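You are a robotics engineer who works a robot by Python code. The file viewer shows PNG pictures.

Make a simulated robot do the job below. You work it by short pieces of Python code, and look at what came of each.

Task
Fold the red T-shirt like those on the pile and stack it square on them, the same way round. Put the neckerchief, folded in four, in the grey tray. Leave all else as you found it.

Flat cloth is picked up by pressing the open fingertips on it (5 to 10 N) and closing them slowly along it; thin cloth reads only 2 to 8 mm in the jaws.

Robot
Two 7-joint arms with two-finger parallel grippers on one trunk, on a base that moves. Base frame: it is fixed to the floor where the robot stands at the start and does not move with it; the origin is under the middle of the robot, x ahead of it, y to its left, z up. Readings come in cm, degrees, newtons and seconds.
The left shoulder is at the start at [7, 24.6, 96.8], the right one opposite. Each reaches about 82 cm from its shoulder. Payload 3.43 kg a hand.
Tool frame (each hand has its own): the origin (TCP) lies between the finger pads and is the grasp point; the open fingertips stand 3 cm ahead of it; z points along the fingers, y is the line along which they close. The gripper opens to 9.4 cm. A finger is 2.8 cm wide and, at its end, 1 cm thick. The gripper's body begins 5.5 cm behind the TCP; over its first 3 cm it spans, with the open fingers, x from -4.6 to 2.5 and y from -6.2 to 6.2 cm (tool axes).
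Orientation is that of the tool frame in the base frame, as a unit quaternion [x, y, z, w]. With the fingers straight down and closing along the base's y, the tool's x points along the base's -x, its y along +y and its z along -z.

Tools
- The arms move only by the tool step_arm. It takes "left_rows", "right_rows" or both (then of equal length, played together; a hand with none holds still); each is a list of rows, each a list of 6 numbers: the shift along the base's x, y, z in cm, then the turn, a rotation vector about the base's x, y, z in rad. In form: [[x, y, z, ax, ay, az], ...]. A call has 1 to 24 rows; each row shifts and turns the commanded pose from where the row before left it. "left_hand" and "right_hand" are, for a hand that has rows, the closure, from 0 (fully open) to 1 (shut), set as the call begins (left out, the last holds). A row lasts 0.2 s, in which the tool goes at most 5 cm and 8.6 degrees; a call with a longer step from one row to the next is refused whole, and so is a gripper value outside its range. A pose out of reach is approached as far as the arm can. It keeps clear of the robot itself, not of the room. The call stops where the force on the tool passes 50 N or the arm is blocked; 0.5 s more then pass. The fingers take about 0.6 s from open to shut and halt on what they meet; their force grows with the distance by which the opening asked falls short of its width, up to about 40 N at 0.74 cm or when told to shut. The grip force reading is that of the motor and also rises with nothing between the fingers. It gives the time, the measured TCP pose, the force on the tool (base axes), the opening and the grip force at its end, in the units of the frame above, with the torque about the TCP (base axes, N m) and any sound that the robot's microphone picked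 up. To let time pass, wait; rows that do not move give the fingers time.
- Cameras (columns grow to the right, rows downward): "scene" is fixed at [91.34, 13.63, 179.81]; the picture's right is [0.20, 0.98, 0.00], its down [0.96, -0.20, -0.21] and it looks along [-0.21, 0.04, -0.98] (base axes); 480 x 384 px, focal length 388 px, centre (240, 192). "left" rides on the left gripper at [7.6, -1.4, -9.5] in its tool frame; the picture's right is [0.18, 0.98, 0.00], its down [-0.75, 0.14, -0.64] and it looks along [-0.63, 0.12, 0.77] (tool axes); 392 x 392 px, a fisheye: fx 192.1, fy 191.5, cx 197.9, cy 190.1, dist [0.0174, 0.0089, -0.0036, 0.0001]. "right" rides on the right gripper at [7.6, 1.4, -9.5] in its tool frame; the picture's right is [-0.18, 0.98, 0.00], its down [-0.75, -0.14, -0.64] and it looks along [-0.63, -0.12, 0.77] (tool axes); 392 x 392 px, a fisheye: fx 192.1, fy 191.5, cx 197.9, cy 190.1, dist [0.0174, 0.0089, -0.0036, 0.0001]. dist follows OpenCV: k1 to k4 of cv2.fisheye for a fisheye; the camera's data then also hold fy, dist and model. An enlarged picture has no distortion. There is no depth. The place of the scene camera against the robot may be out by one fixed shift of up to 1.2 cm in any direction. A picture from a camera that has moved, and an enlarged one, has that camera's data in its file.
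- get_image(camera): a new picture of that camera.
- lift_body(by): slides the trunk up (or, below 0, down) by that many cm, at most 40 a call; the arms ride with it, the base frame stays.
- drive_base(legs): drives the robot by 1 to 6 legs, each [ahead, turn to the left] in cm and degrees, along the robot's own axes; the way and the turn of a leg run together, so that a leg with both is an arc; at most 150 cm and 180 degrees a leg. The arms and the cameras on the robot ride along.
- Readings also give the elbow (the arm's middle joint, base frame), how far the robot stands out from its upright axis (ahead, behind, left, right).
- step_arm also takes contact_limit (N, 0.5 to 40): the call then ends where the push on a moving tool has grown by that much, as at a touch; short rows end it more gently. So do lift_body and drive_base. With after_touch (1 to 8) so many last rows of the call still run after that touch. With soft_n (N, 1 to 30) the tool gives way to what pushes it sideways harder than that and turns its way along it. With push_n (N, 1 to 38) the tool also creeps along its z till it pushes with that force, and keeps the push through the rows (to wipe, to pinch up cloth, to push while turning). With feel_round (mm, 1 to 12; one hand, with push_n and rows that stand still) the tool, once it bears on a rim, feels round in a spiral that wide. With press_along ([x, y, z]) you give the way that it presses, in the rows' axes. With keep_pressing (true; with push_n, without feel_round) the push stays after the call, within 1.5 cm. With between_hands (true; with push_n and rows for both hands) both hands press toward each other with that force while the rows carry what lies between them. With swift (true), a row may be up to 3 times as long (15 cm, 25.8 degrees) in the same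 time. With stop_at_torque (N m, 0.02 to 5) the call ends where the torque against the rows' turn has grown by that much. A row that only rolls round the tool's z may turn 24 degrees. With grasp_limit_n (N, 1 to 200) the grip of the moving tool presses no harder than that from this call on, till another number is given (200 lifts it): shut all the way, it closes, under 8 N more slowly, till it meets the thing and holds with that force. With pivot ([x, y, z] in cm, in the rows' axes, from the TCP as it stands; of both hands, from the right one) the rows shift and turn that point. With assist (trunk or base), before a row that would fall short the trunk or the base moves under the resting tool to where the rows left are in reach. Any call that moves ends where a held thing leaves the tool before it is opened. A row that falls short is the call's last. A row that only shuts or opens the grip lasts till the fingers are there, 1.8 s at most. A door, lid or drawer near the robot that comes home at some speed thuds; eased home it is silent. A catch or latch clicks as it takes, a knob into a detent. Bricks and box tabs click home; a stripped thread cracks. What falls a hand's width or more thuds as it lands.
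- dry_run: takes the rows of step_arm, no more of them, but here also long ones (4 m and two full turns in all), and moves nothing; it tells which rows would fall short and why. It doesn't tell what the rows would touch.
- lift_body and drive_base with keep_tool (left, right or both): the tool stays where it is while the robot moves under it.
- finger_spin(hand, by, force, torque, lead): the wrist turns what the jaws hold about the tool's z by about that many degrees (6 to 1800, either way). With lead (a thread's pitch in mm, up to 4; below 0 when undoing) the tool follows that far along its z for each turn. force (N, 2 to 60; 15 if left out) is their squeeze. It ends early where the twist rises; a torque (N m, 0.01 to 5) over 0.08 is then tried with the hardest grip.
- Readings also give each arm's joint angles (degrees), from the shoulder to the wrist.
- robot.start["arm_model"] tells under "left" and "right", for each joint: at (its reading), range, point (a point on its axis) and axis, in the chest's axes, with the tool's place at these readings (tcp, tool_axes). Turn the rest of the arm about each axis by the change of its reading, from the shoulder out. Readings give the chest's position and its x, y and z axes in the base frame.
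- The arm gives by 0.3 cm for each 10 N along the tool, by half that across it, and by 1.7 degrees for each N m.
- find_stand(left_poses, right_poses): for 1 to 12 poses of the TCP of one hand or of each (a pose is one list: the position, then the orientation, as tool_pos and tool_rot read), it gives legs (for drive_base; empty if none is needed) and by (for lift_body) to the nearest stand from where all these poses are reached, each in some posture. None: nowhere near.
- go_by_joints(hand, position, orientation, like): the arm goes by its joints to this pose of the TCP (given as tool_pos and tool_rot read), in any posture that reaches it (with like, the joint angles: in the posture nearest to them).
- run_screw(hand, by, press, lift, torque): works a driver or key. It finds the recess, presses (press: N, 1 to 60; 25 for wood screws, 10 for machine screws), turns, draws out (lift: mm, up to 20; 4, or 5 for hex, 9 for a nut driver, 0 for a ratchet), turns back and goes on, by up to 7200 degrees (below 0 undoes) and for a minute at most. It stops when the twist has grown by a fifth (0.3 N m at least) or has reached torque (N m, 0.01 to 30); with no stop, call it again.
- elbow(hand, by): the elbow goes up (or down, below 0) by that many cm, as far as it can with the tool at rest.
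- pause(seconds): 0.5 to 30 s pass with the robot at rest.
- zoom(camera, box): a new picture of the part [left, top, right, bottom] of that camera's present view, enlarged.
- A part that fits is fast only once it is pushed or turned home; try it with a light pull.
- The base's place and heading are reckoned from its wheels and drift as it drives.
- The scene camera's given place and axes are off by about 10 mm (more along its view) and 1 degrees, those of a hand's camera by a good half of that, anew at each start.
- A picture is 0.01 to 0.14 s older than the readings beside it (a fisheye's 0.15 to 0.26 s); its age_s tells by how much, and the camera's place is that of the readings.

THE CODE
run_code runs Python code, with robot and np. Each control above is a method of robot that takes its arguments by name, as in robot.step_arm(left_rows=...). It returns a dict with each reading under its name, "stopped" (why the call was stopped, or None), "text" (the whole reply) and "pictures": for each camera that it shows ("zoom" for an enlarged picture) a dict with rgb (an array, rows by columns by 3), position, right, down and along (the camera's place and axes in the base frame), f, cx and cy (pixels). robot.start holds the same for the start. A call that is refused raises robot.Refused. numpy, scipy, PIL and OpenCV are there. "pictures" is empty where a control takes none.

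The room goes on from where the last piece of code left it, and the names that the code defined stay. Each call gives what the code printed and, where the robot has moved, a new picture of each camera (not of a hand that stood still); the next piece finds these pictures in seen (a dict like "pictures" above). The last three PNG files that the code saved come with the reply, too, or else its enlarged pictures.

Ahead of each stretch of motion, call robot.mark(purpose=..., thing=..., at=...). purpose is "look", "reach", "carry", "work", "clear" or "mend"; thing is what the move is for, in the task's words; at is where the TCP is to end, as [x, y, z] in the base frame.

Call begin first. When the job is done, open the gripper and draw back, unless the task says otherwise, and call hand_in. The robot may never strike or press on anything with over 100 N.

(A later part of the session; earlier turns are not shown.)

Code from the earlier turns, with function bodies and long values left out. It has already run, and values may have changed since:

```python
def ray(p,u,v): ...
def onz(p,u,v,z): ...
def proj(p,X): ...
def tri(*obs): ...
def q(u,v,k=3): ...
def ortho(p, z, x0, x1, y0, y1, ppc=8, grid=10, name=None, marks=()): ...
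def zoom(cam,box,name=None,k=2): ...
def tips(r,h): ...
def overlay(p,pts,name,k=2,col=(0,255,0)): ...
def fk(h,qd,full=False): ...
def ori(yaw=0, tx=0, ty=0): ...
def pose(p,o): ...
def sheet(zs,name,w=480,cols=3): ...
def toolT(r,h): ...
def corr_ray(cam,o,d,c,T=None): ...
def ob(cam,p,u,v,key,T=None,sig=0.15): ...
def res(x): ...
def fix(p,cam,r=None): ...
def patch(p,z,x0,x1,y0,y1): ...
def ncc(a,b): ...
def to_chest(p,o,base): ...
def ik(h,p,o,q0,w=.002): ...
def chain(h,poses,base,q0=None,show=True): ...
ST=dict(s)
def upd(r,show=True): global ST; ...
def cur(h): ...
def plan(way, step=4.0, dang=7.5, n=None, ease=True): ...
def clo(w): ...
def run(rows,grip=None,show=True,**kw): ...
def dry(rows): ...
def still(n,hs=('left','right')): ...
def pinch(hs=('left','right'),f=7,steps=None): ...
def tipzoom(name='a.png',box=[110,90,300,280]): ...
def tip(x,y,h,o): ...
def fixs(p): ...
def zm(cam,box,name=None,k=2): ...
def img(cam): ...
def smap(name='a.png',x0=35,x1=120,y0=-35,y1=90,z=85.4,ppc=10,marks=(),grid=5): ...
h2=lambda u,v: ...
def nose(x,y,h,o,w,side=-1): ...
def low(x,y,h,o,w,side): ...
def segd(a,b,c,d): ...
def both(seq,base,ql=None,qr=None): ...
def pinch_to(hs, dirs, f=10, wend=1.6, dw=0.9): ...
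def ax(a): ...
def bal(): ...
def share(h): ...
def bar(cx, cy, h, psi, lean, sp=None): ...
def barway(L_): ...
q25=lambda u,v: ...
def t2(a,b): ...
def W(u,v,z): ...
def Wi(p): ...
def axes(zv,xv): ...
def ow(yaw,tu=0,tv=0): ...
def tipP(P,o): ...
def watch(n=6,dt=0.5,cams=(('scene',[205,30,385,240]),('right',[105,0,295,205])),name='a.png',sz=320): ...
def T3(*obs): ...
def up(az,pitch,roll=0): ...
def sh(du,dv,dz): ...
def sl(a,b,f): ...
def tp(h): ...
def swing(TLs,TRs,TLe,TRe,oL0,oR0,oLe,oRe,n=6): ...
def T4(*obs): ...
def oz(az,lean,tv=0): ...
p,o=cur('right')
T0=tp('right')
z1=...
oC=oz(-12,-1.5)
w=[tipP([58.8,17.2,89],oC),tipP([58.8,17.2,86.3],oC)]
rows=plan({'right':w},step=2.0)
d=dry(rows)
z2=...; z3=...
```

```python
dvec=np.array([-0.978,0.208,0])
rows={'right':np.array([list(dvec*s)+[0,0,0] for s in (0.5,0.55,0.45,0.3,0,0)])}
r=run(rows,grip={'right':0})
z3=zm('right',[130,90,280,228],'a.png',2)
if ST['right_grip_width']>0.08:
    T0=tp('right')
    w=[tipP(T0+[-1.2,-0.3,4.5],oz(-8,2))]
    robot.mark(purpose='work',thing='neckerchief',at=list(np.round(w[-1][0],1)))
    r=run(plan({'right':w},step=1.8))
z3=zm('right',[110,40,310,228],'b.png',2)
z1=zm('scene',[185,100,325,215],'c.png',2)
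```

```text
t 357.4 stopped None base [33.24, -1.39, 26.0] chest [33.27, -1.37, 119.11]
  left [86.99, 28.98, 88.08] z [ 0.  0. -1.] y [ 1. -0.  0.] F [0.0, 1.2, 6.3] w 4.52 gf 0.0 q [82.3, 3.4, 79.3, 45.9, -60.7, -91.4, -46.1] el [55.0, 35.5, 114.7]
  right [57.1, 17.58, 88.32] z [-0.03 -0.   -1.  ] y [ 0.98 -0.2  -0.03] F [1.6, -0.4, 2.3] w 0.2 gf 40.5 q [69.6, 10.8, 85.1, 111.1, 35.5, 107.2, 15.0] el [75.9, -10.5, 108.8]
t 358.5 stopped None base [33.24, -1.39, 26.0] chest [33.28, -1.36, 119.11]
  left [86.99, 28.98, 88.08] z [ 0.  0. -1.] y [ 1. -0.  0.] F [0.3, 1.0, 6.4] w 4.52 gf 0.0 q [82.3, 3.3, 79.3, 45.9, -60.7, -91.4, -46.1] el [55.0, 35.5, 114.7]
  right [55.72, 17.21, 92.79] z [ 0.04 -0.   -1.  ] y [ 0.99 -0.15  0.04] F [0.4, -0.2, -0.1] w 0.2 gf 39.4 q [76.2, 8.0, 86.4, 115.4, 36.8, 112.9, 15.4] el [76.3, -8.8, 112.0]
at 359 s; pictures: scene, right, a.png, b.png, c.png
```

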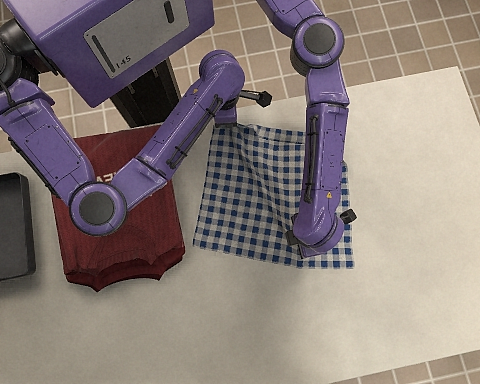

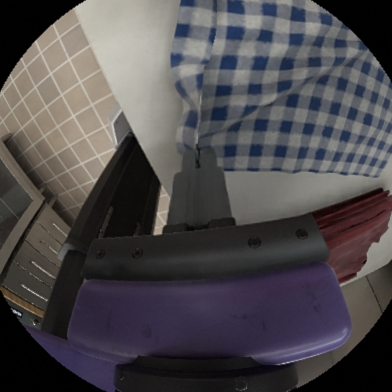

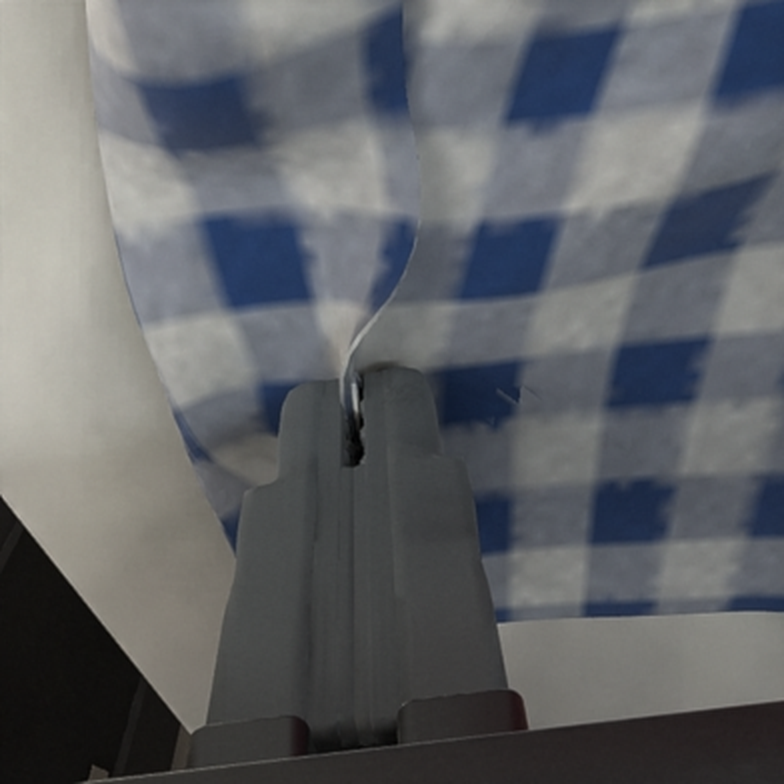

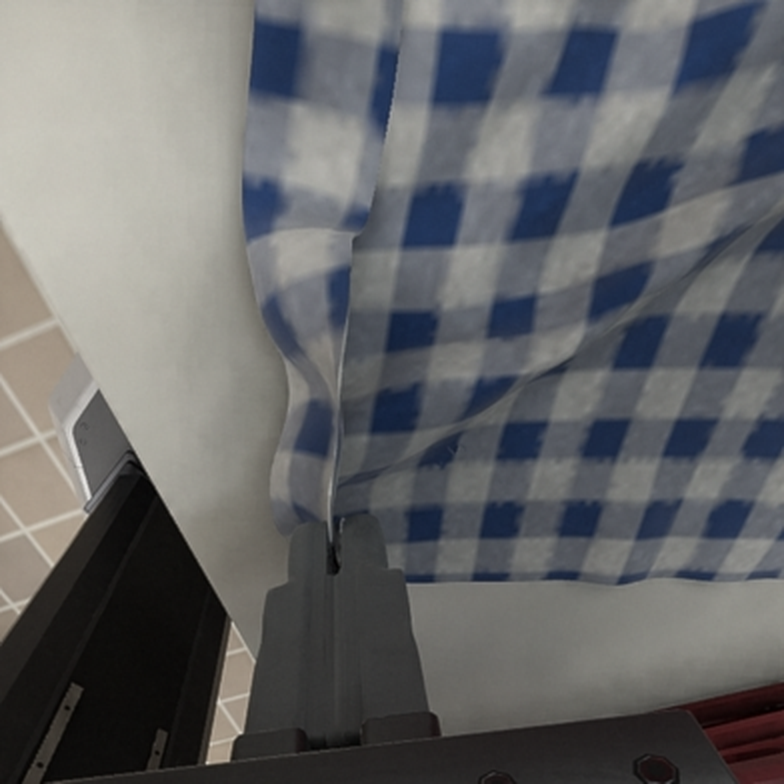

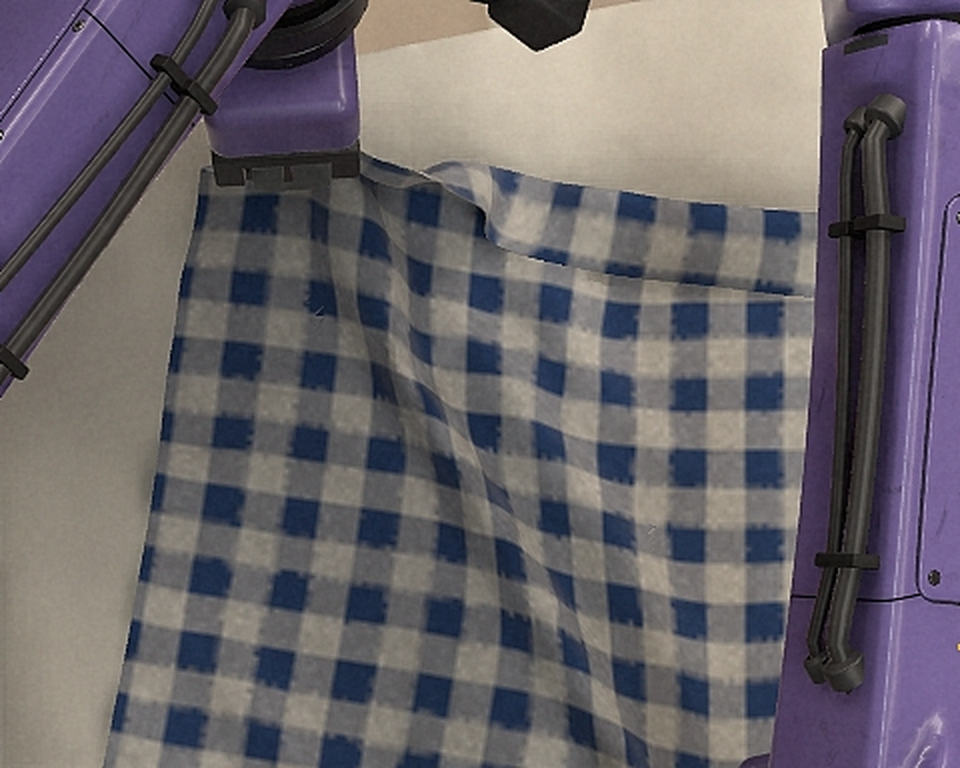

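```python
w=[tipP([55.4,11.5,89.2],oz(0,12))]
rows=plan({'right':w},step=1.2); d=dry(rows)
if 'every row' in d['text']:
    robot.mark(purpose='work',thing='neckerchief',at=list(np.round(w[-1][0],1)))
    r=run(rows,contact_limit=3)
z3=zm('right',[110,10,330,228],'b.png',2)
smap('a.png',45,100,-5,55,85.6,15)
```

```text
6 rows: every row is in reach
t 361.6 stopped None base [33.24, -1.39, 26.0] chest [33.27, -1.36, 119.11]
  left [86.99, 28.98, 88.08] z [ 0.  0. -1.] y [ 1. -0.  0.] F [0.3, 0.5, 6.1] w 4.52 gf 0.0 q [82.3, 3.4, 79.3, 45.9, -60.7, -91.4, -46.1] el [55.0, 35.5, 114.7]
  right [54.8, 11.57, 92.11] z [ 0.21 -0.01 -0.98] y [0.98 0.   0.21] F [0.8, 0.6, 0.0] w 0.2 gf 40.0 q [82.5, 8.9, 78.0, 127.7, 30.8, 116.2, 17.6] el [77.0, -9.0, 114.7]
at 362 s; pictures: scene, right, b.png, a.png
```

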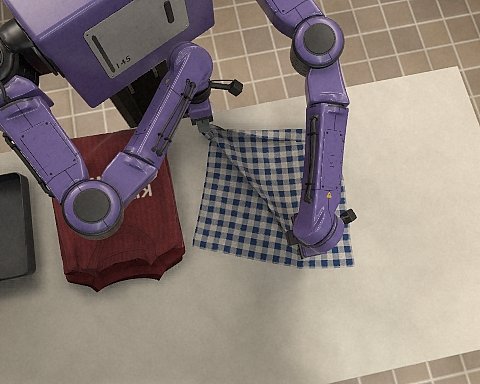

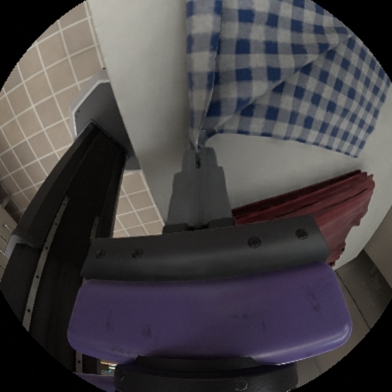

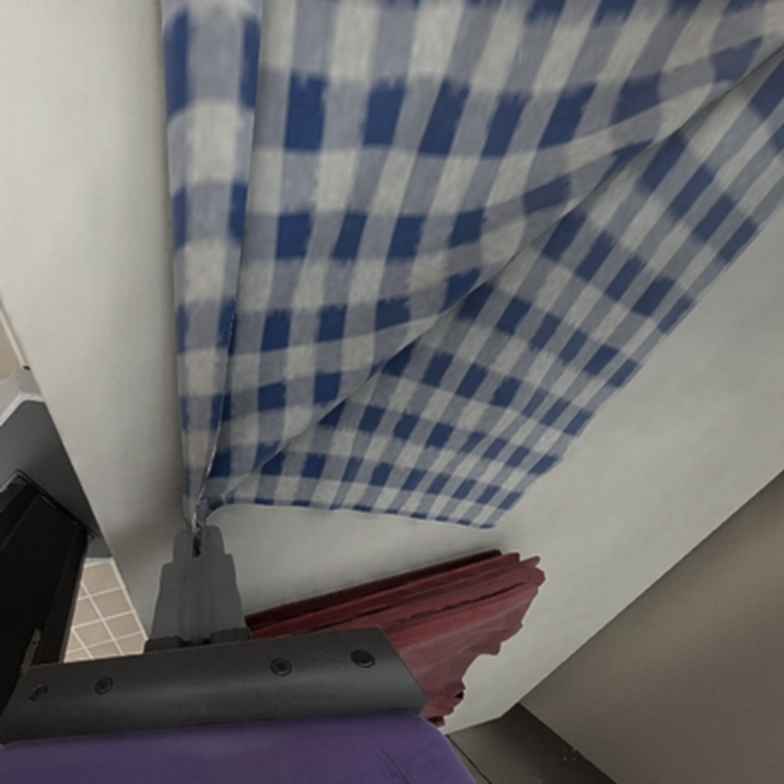

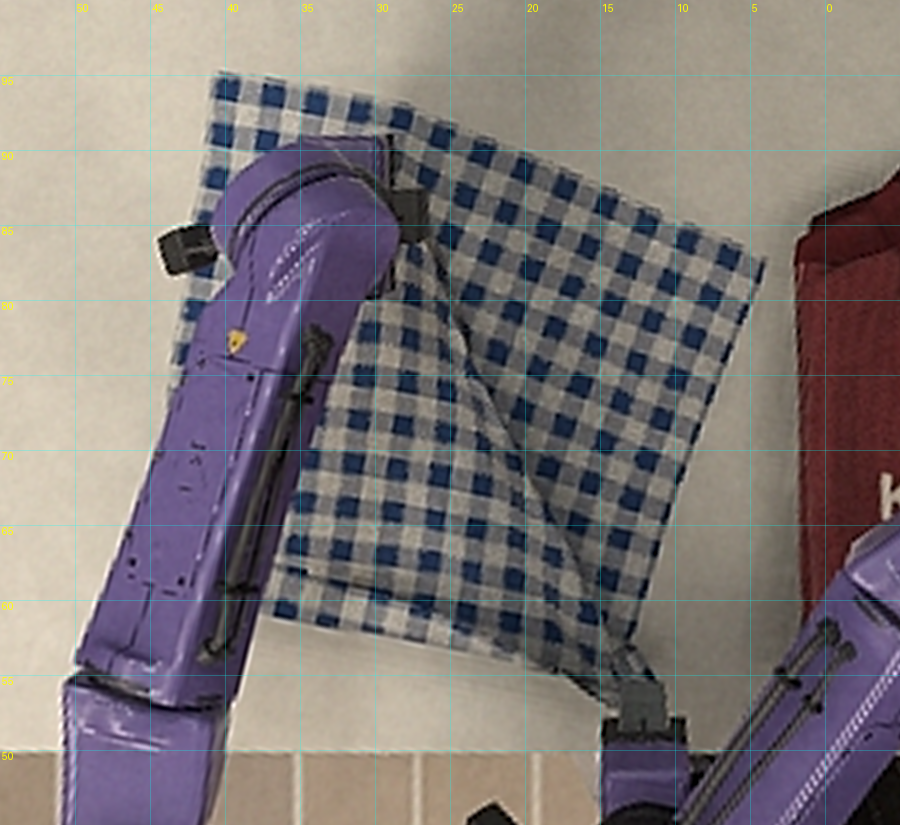

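```python
w=[tipP([85.5,30,89.5],ori(-90,0,0)),tipP([74,38,94],ori(-94,0,0)),tipP([59.5,45.5,93.5],ori(-98,0,0))]
rows=plan({'left':w},step=4); d=dry(rows)
if 'every row' in d['text']:
    robot.mark(purpose='reach',thing='neckerchief',at=list(np.round(w[-1][0],1)))
    r=run(rows)
z2=zm('left',[130,80,290,235],'b.png',2)
z1=zm('scene',[275,90,365,175],'c.png',2)
smap('a.png',45,100,-5,55,85.6,15)
```

```text
11 rows: every row is in reach
t 364.3 stopped None base [33.24, -1.39, 26.0] chest [33.36, -1.31, 119.09]
  left [59.55, 45.5, 96.25] z [-0. -0. -1.] y [ 0.99 -0.13  0.  ] F [0.0, -0.4, -0.3] w 4.52 gf 0.0 q [97.5, 72.5, 75.3, 116.9, -61.1, -98.8, -49.5] el [27.1, 52.9, 119.9]
  right [54.85, 11.61, 92.09] z [ 0.21 -0.   -0.98] y [0.98 0.   0.21] F [0.7, 0.3, -0.4] w 0.2 gf 40.0 q [82.5, 8.9, 78.1, 127.7, 30.9, 116.2, 17.6] el [77.0, -9.0, 114.7]
at 364 s; pictures: scene, left, b.png, c.png, a.png
```

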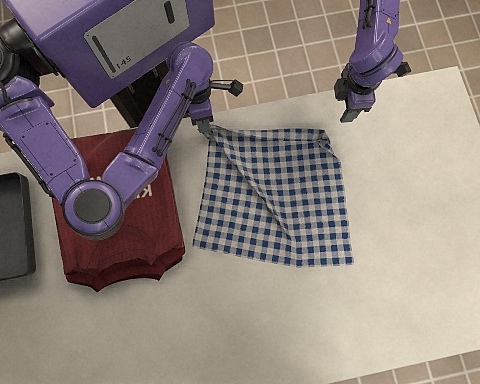

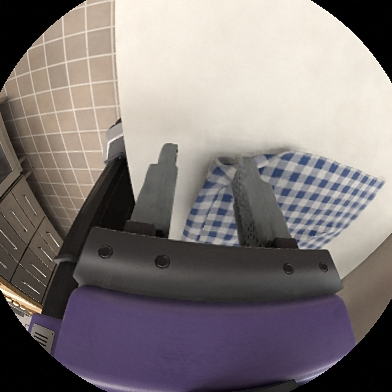

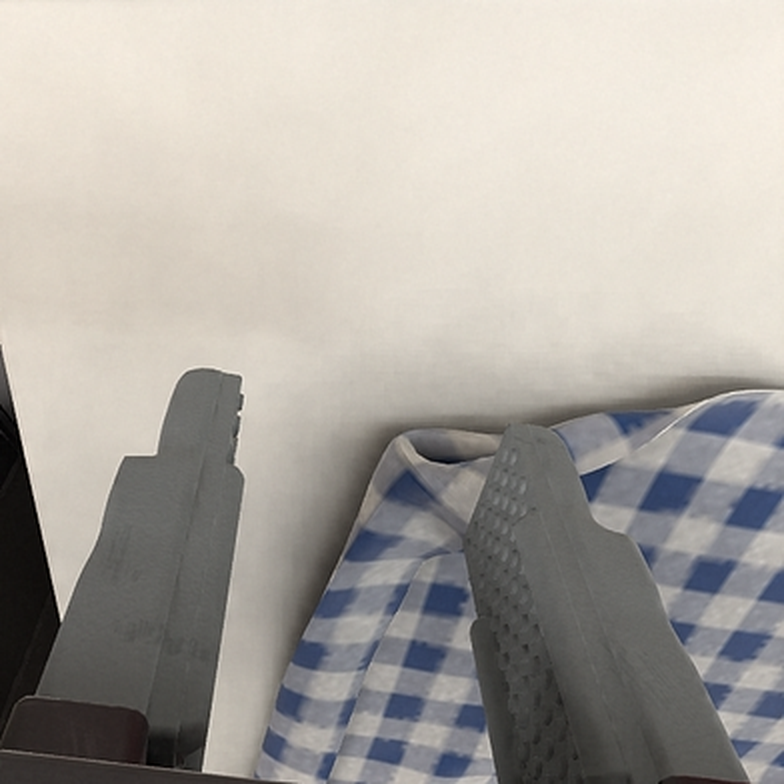

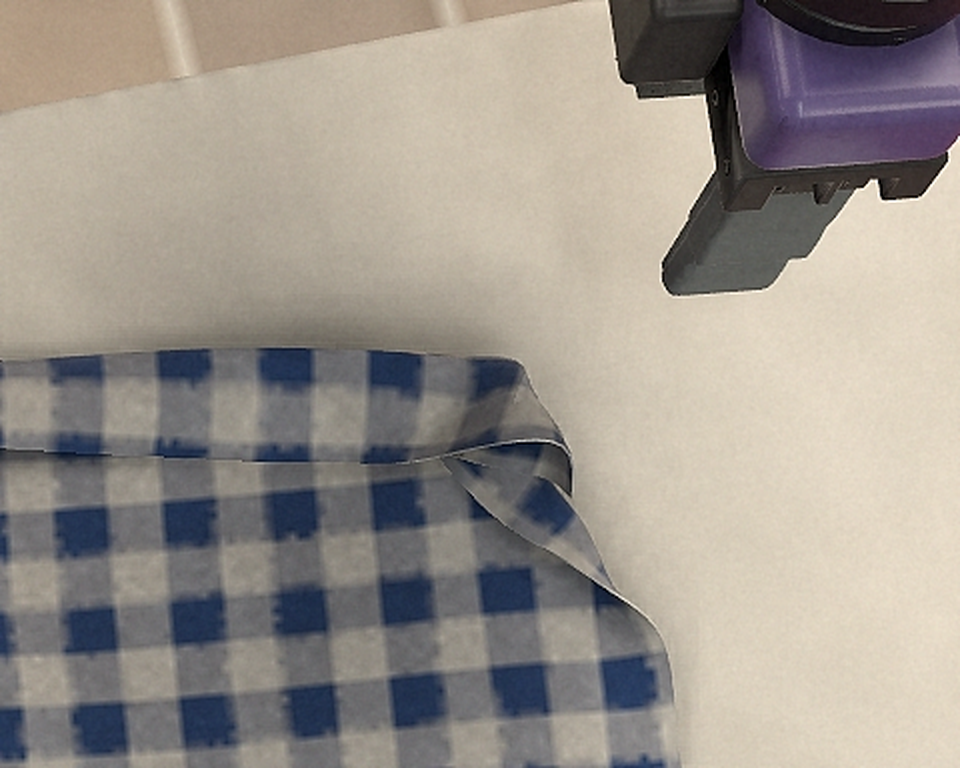

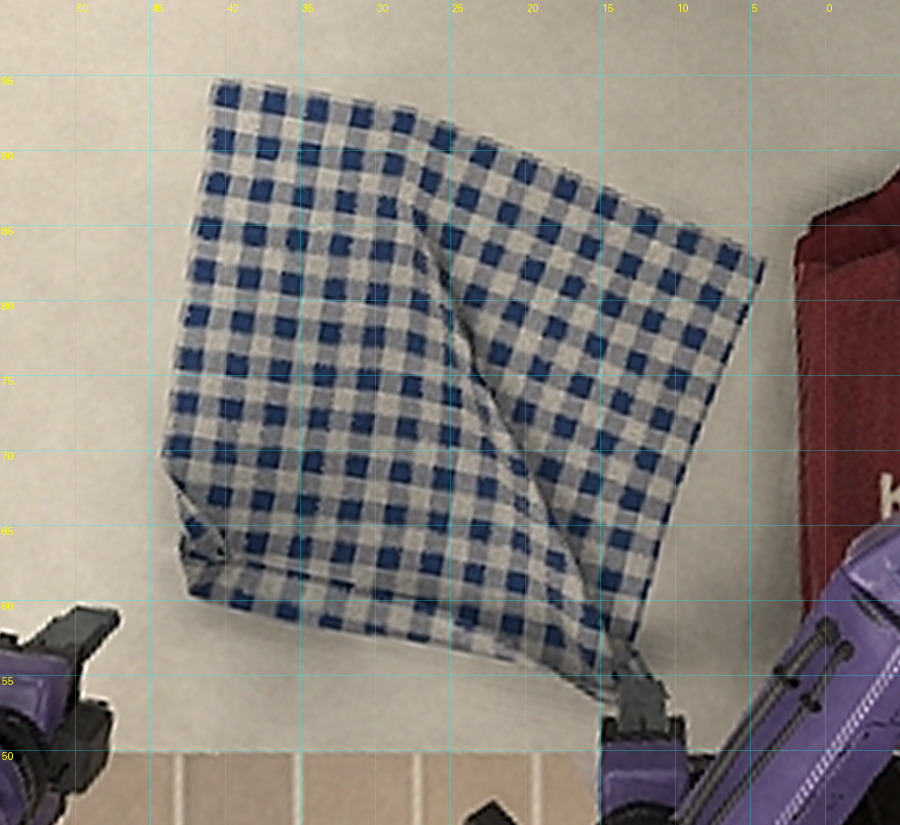

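```python
z1=zm('scene',[308,118,352,160],'a.png',2)
z2=zm('left',[200,135,285,205],'b.png',2)
pr=img('right'); print(proj(pr,np.array([63,42.5,86.5])))
```

```text
[ 214.93588899 -140.13467458]
at 364 s; pictures: a.png, b.png
```

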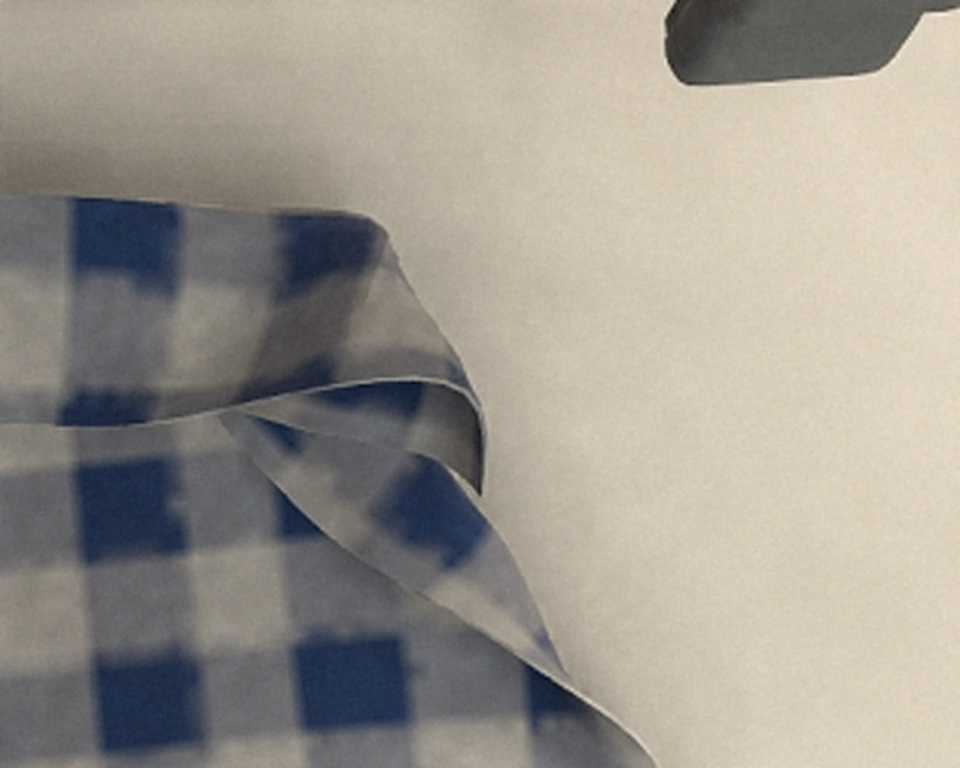

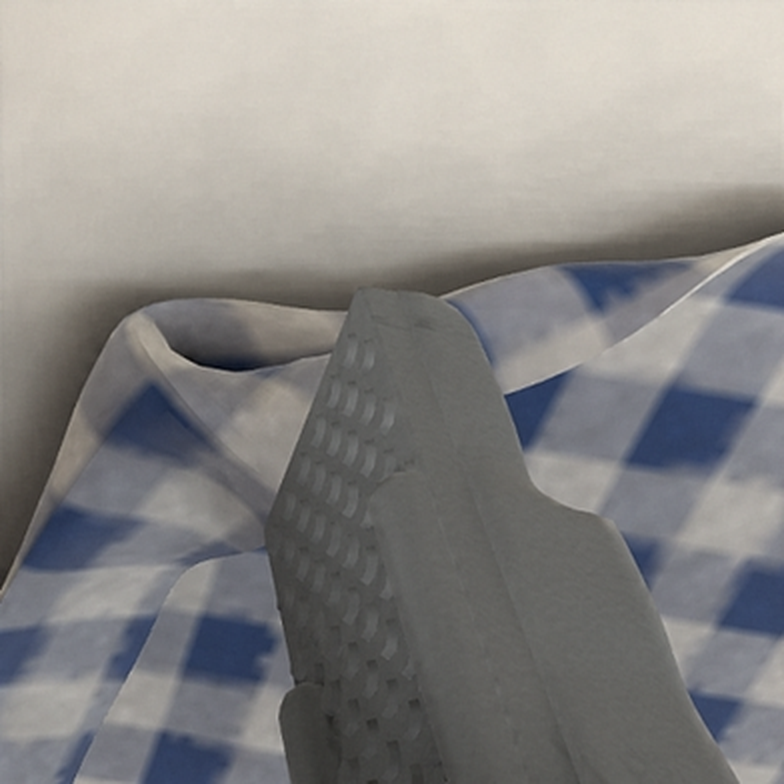

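```python
print('foldcorner',T4((z1,(385,232)),(z2,(140,318))))
print('dk',T4((z1,(320,250)),(z2,(150,425))))
print('dk2',T4((z1,(125,240)),(z2,(75,540))))
print('edge dk',T4((z1,(100,412)),(z2,(175,565))),T4((z1,(285,385)),(z2,(250,545))))
print('pleat',T4((z1,(430,510)),(z2,(470,335))),T4((z1,(550,650)),(z2,(630,280))))
print('basesq',T4((z1,(350,682)),(z2,(690,428))),T4((z1,(130,508)),(z2,(228,645))))
for z in (85.3,86,87,88): print(z,[np.round(onz(z1,*h2(*uv),z),1)[:2] for uv in [(482,495),(478,410),(420,378),(220,412),(440,460)]])
```

```text
foldcorner (array([61.2, 42.2, 86.8]), [0.05, 0.05])
dk (array([61.4, 41. , 87.5]), [0.0, 0.0])
dk2 (array([60.6, 38.6, 87. ]), [0.05, 0.05])
edge dk (array([62.5, 37.8, 86.2]), [0.21, 0.21]) (array([63.2, 39.8, 88.1]), [0.3, 0.3])
pleat (array([65.4, 42. , 86.7]), [0.31, 0.31]) (array([67.5, 43. , 86.6]), [0.1, 0.1])
basesq (array([68.2, 40.6, 87.1]), [0.9, 0.9]) (array([63.8, 37.4, 87.2]), [0.74, 0.74])
85.3 [array([64.7, 43. ]), array([63.5, 43.3]), array([62.8, 42.6]), array([62.7, 39.7]), array([64.1, 42.6])]
86 [array([64.9, 42.8]), array([63.7, 43. ]), array([63. , 42.4]), array([63. , 39.5]), array([64.3, 42.3])]
87 [array([65.2, 42.5]), array([64. , 42.7]), array([63.4, 42.1]), array([63.3, 39.2]), array([64.6, 42. ])]
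88 [array([65.5, 42.2]), array([64.3, 42.4]), array([63.7, 41.8]), array([63.6, 39. ]), array([64.9, 41.7])]
at 364 s; pictures: none, as the robot has not moved
```

```python
oH2=oz(-10,-48)
w=[tipP([63.5,42.5,92.5],oz(-9,-26)),tipP([65.0,40.6,89.8],oH2)]
rows=plan({'left':w},step=3); d=dry(plan({'left':w+[tipP([61.4,41.1,87.7],oH2)]},step=3))
if 'every row' in d['text']:
    robot.mark(purpose='reach',thing='neckerchief',at=list(np.round(w[-1][0],1)))
    r=run(rows,grip={'left':3.0})
z2=zm('left',[140,100,270,225],'b.png',2)
z1b=zm('scene',[298,108,362,170],'c.png',2)
```

```text
9 rows: every row is in reach
t 367.0 stopped None base [33.24, -1.39, 26.0] chest [33.34, -1.31, 119.2]
  left [67.13, 40.31, 91.77] z [-0.73  0.13 -0.67] y [ 0.66 -0.13 -0.74] F [-1.5, -1.6, 0.8] w 3.04 gf 0.1 q [94.2, 17.5, 54.3, 64.0, -12.0, -140.9, -32.5] el [51.3, 42.19, 119.5]
  right [54.84, 11.61, 92.09] z [ 0.21 -0.   -0.98] y [0.98 0.   0.21] F [1.0, -0.2, 0.5] w 0.2 gf 40.2 q [82.5, 8.9, 77.9, 127.6, 30.8, 116.0, 17.8] el [76.99, -9.0, 114.8]
at 367 s; pictures: scene, left, b.png, c.png
```

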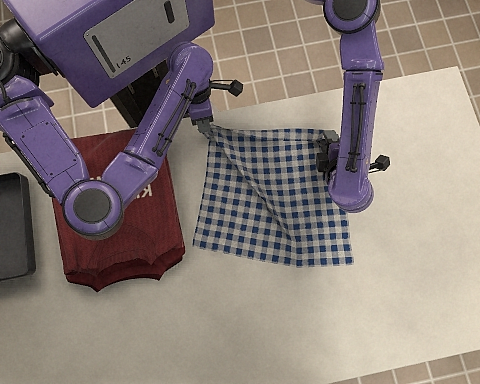

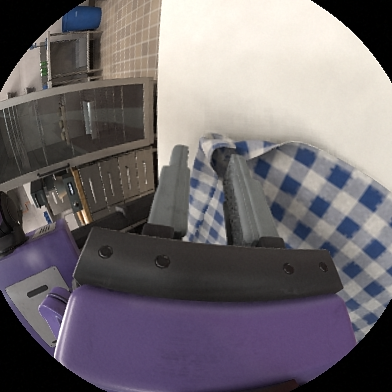

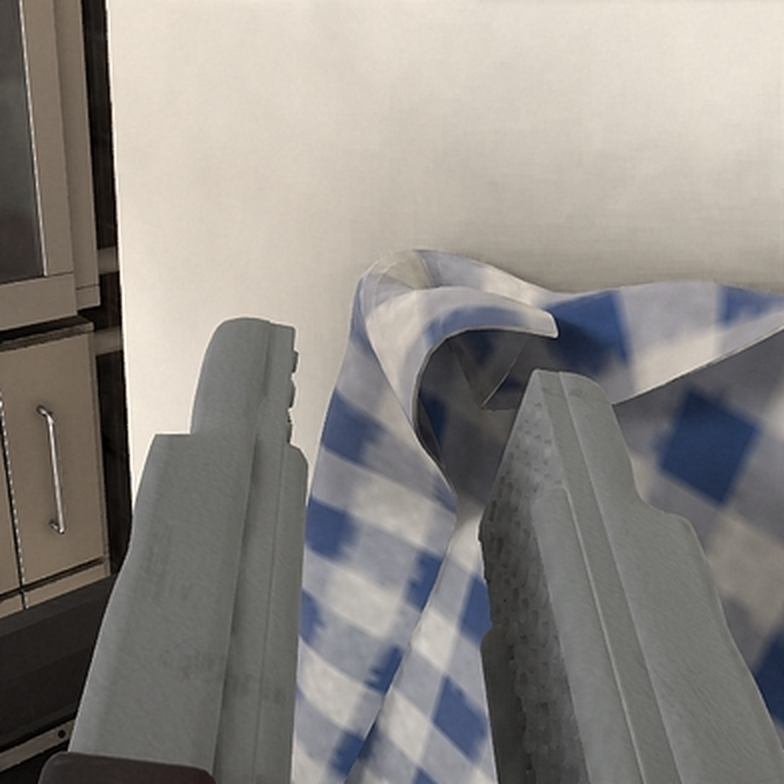

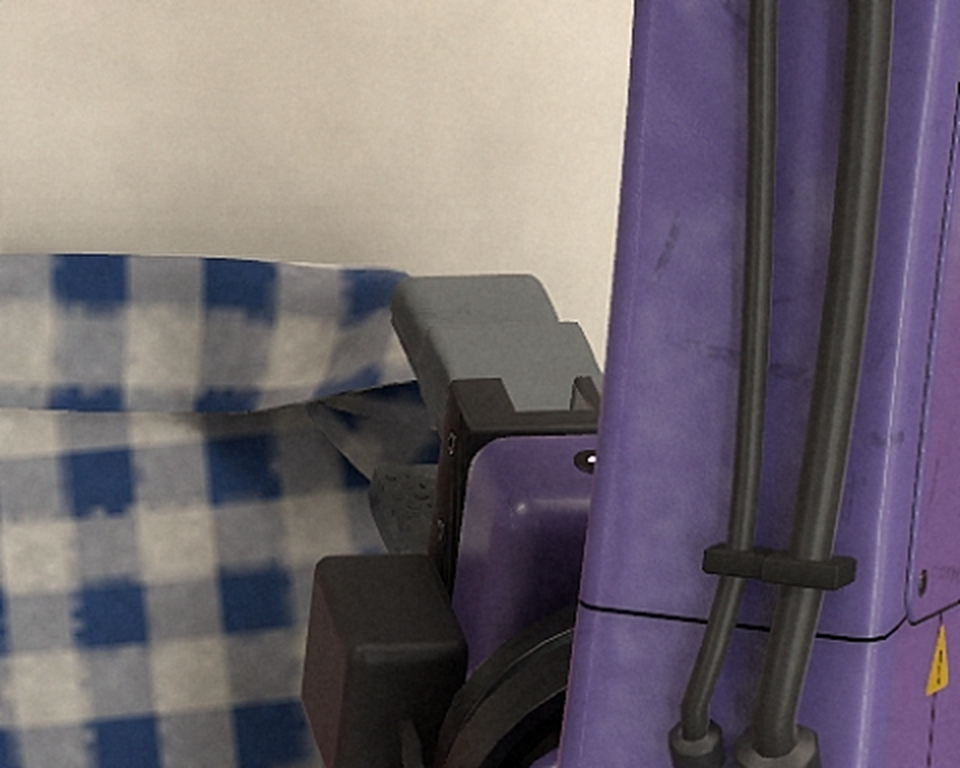

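```python
print('tip',T4((z1,(482,495)),(z2,(556,336))))
def raymatch(pa,uva,pb,curve):
    best=min(((tri((pa,*h2(*uva)),(pb,*h2(*c)))[1][0],c) for c in curve)); return T4((pa,uva),(pb,best[1])),np.round(best[1])
cv=np.array([(220,412),(280,397),(340,385),(400,378),(440,380),(470,393),(485,430),(482,495)],float)
cv=np.vstack([np.linspace(a,b,10) for a,b in zip(cv[:-1],cv[1:])]); cv=[tuple(c) for c in cv]
for uv in [(500,330),(455,335),(425,360),(415,410),(435,460),(455,505)]:
    print(uv,raymatch(z2,uv,z1,cv))
p,o=cur('left'); print('lower inner tip',[np.round(p+o.apply([s,1.5,3]),1) for s in (-1.4,1.4)],'outer',[np.round(p+o.apply([s,2.5,3]),1) for s in (-1.4,1.4)])
```

```text
tip (array([65.7, 42.1, 87.7]), [0.28, 0.28])
(500, 330) ((array([62.4, 40.4, 84.3]), [0.0, 0.0]), array([247., 405.]))
(455, 335) ((array([63. , 40.9, 86.3]), [0.0, 0.0]), array([320., 389.]))
(425, 360) ((array([63.4, 40.8, 87.4]), [0.0, 0.0]), array([333., 386.]))
(415, 410) ((array([63.4, 40. , 87.6]), [0.01, 0.01]), array([280., 397.]))
(435, 460) ((array([66.4, 41.3, 90.7]), [0.13, 0.13]), array([482., 495.]))
(455, 505) ((array([66.8, 41. , 90.9]), [0.39, 0.39]), array([482., 495.]))
lower inner tip [array([65.7, 39.1, 88.7]), array([66.2, 41.9, 88.6])] outer [array([66.3, 39. , 87.9]), array([66.8, 41.8, 87.9])]
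at 367 s; pictures: none, as the robot has not moved
```

```python
w=[tipP([65.5,40.6,88.2],oH2),tipP([64.0,41.1,87.8],oH2),tipP([61.5,41.6,87.75],oH2)]
rows=plan({'left':w},step=1.0); d=dry(rows)
if 'every row' in d['text']:
    robot.mark(purpose='reach',thing='neckerchief',at=list(np.round(w[-1][0],1)))
    r=run(rows)
z2=zm('left',[140,100,270,225],'b.png',2)
z1b=zm('scene',[298,108,362,170],'c.png',2)
```

```text
7 rows: every row is in reach
t 368.8 stopped None base [33.24, -1.39, 26.0] chest [33.34, -1.31, 119.26]
  left [63.74, 41.2, 89.73] z [-0.73  0.13 -0.67] y [ 0.66 -0.11 -0.74] F [-1.2, -2.1, 0.9] w 3.04 gf 0.0 q [92.6, 24.5, 56.0, 72.8, -19.3, -136.5, -31.5] el [48.9, 44.8, 118.8]
  right [54.84, 11.61, 92.09] z [ 0.21 -0.   -0.98] y [0.98 0.   0.21] F [0.7, 0.1, 0.1] w 0.2 gf 40.2 q [82.4, 8.9, 77.8, 127.6, 30.8, 115.9, 17.8] el [76.99, -9.0, 114.8]
at 369 s; pictures: scene, left, b.png, c.png
```

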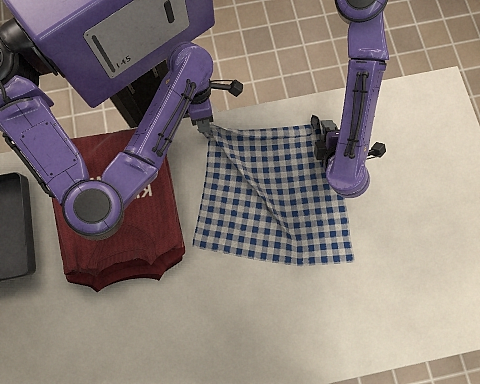

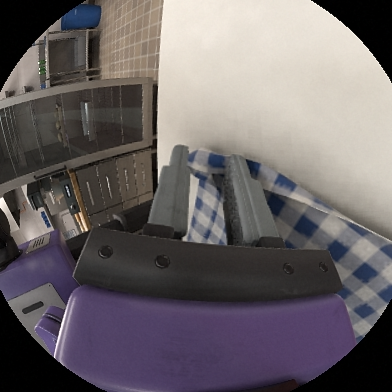

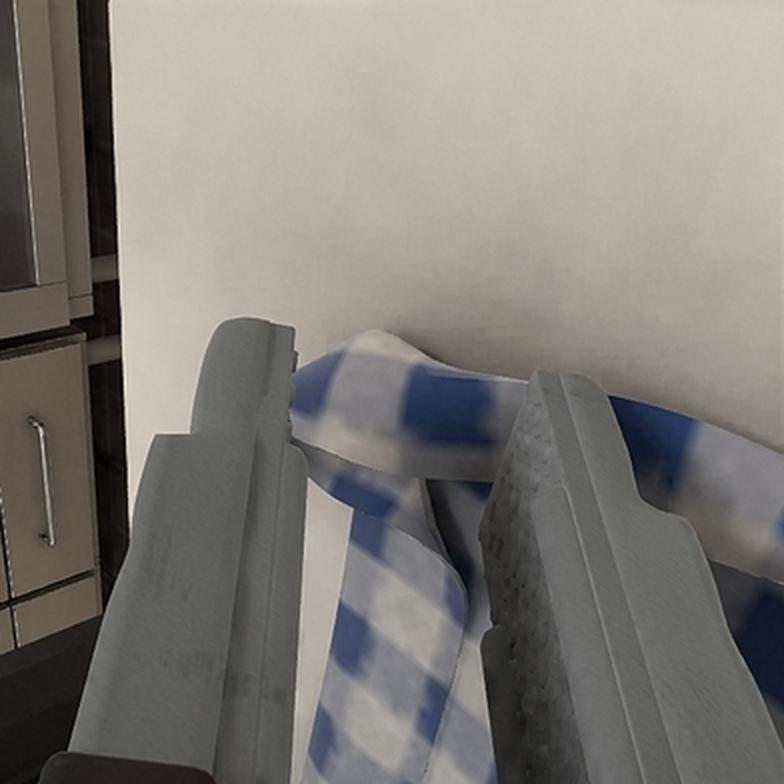

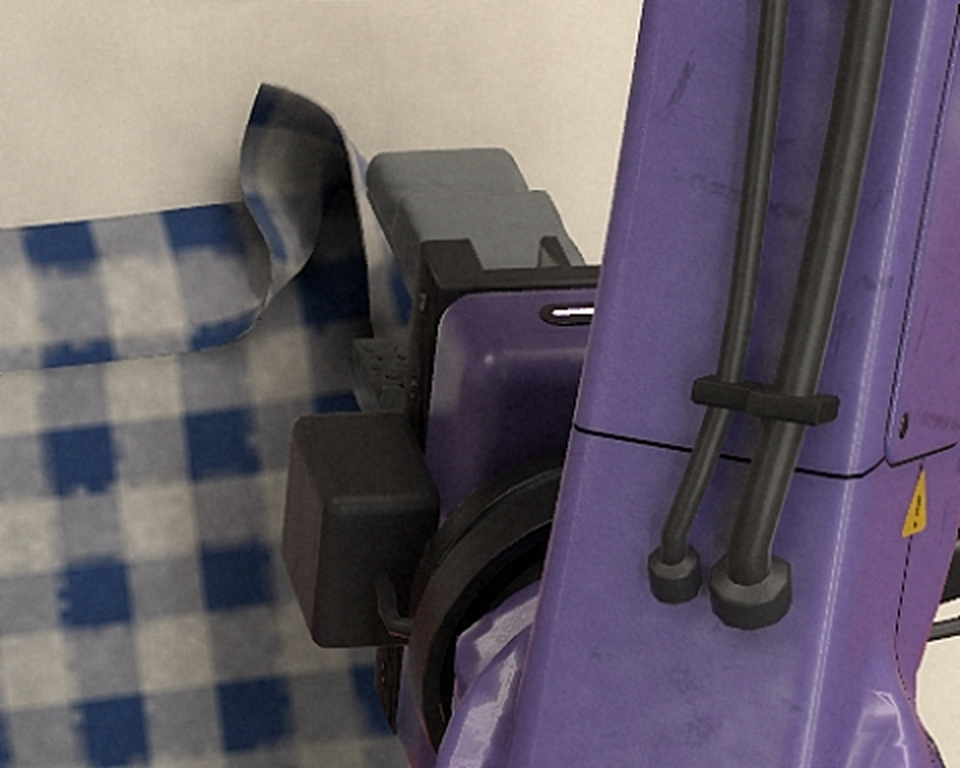

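```python
w=[tipP([62.5,41.8,91.5],oz(-10,-36)),tipP([57.5,41,93.5],oz(-10,0))]
rows=plan({'left':w},step=3); d=dry(rows)
if 'every row' in d['text']:
    robot.mark(purpose='reach',thing='neckerchief',at=list(np.round(w[-1][0],1)))
    r=run(rows,grip={'left':3.8})
z2=zm('left',[150,105,280,230],'b.png',2)
z1=zm('scene',[288,98,352,160],'c.png',2)
```

```text
8 rows: every row is in reach
t 371.3 stopped None base [33.24, -1.39, 26.0] chest [33.41, -1.31, 119.19]
  left [57.54, 40.99, 96.48] z [-0.01 -0.   -1.  ] y [ 0.98 -0.18 -0.01] F [0.4, 0.2, -0.4] w 3.82 gf 0.0 q [97.6, 73.7, 75.3, 126.1, -61.8, -99.7, -43.5] el [26.5, 52.9, 119.9]
  right [54.89, 11.61, 92.08] z [ 0.21 -0.   -0.98] y [0.98 0.   0.21] F [1.1, -0.2, 0.1] w 0.2 gf 40.3 q [82.5, 8.8, 77.9, 127.6, 30.9, 116.0, 17.7] el [76.99, -9.0, 114.8]
at 371 s; pictures: scene, left, b.png, c.png
```

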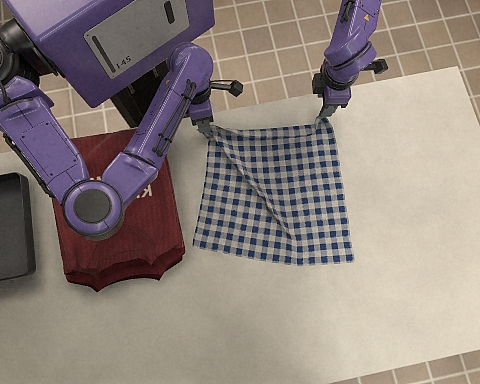

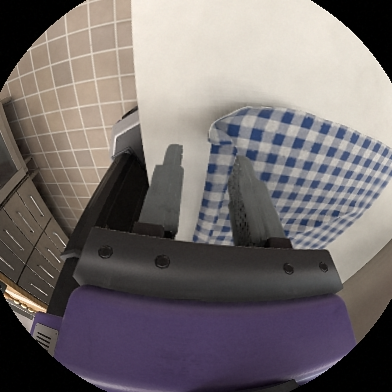

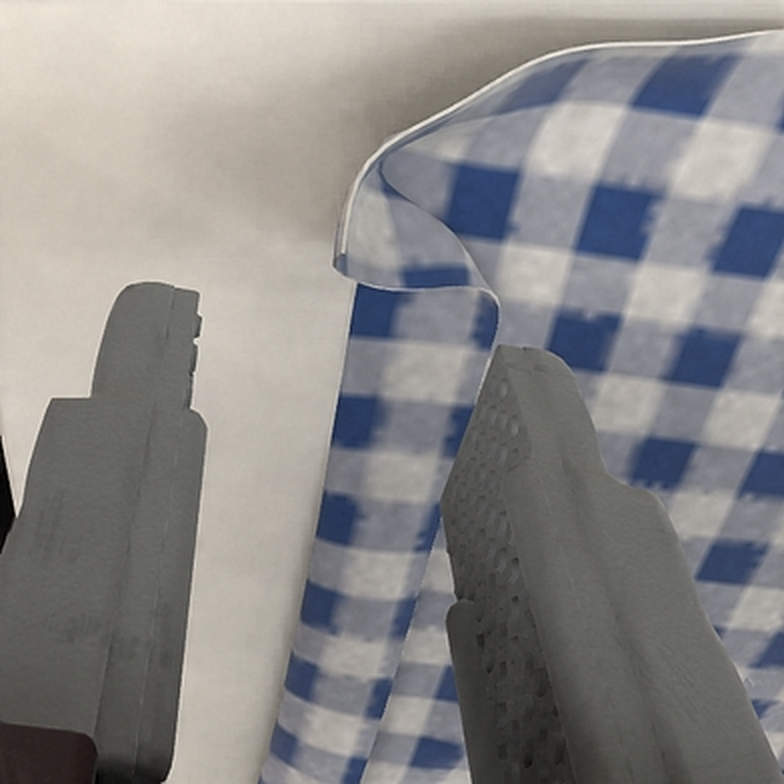

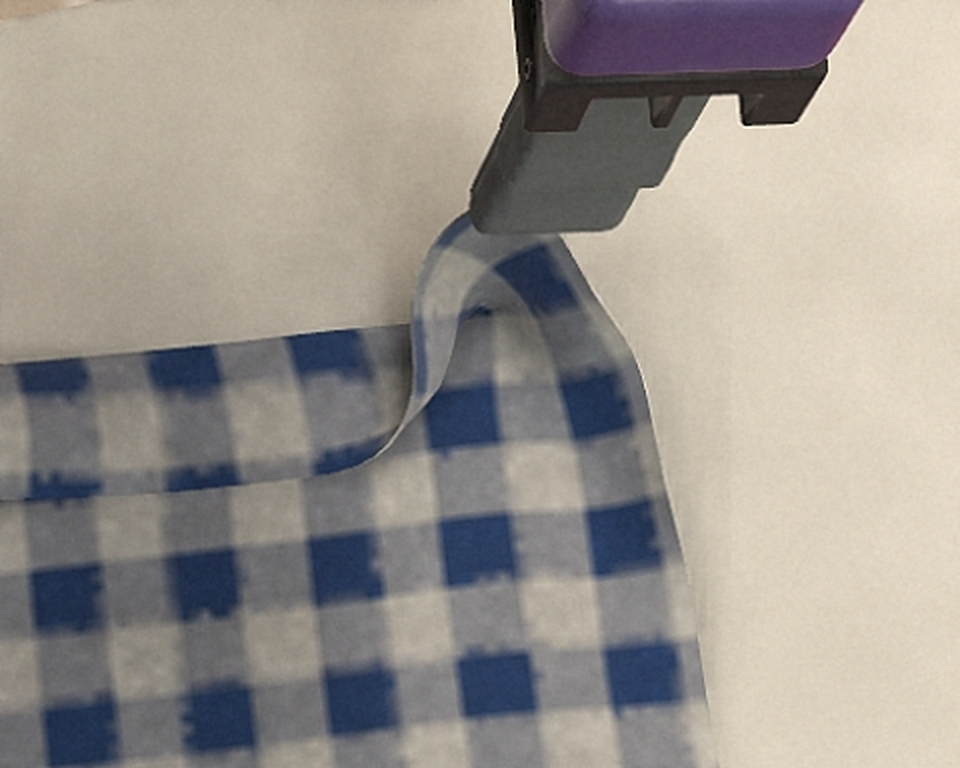

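```python
print('basesq',T4((z1,(465,415)),(z2,(485,200))),T4((z1,(475,550)),(z2,(618,222))))
print('dk side',T4((z1,(595,402)),(z2,(545,88))))
print('hem dk',T4((z1,(325,355)),(z2,(375,312))))
print('edge curl',T4((z1,(425,375)),(z2,(435,278))),T4((z1,(395,440)),(z2,(497,300))))
print('fin dk',T4((z1,(535,275)),(z2,(420,140))))
print('root',T4((z1,(490,310)),(z2,(385,175))))
for z in (87.5,88.5,89.5): print(z,[np.round(onz(z2,*h2(*uv),z),1)[:2] for uv in [(337,268),(352,190),(400,290),(480,290)]], np.round(onz(z1,*h2(470,212),z),1)[:2])
```

```text
basesq (array([60.8, 40.9, 86. ]), [0.02, 0.02]) (array([63.6, 40.4, 85.8]), [0.03, 0.03])
dk side (array([61.4, 43.3, 87. ]), [0.0, 0.0])
hem dk (array([58.8, 38.4, 85.9]), [0.01, 0.01])
edge curl (array([60. , 39.9, 87.1]), [0.17, 0.17]) (array([61.2, 39.1, 86.7]), [0.02, 0.02])
fin dk (array([59. , 42.6, 88.1]), [0.23, 0.23])
root (array([58.8, 41.7, 86.8]), [0.08, 0.08])
87.5 [array([57.9, 40.1]), array([58.1, 41.6]), array([59.1, 39.7]), array([60.7, 39.7])] [57.  41.6]
88.5 [array([57.9, 40.6]), array([58.1, 42. ]), array([59. , 40.2]), array([60.4, 40.2])] [57.4 41.3]
89.5 [array([57.8, 41.1]), array([58. , 42.4]), array([58.9, 40.7]), array([60.2, 40.7])] [57.8 41. ]
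at 371 s; pictures: none, as the robot has not moved
```

```python
oC=oz(-6,0)
w=[tipP([58.4,41.4,90.5],oC),tipP([58.6,41.4,86.3],oC)]
rows=plan({'left':w},step=2.0); d=dry(rows)
if 'every row' in d['text']:
    robot.mark(purpose='reach',thing='neckerchief',at=list(np.round(w[-1][0],1)))
    r=run(rows,grip={'left':3.4},show=False)
    z2=zm('left',[150,105,280,230],'a.png',2)
    r=run(still(4,('left',)),grip={'left':0})
    z2=zm('left',[150,105,280,230],'b.png',2)
    smap('c.png',45,100,-5,55,85.6,15)
```

```text
5 rows: every row is in reach
t 373.8 stopped None base [33.24, -1.39, 26.0] chest [33.34, -1.31, 118.85]
  left [58.48, 41.41, 89.36] z [ 0.  0. -1.] y [ 1.  -0.1  0. ] F [0.1, 0.1, -0.3] w 0.2 gf 40.5 q [90.2, 69.8, 71.4, 121.1, -74.0, -88.3, -43.3] el [28.4, 52.9, 117.9]
  right [54.84, 11.61, 92.09] z [ 0.21 -0.   -0.98] y [0.98 0.   0.21] F [0.8, -0.3, 0.1] w 0.2 gf 40.1 q [82.8, 8.9, 78.3, 127.8, 31.2, 116.3, 17.6] el [77.0, -9.0, 114.6]
at 374 s; pictures: scene, left, a.png, b.png, c.png
```

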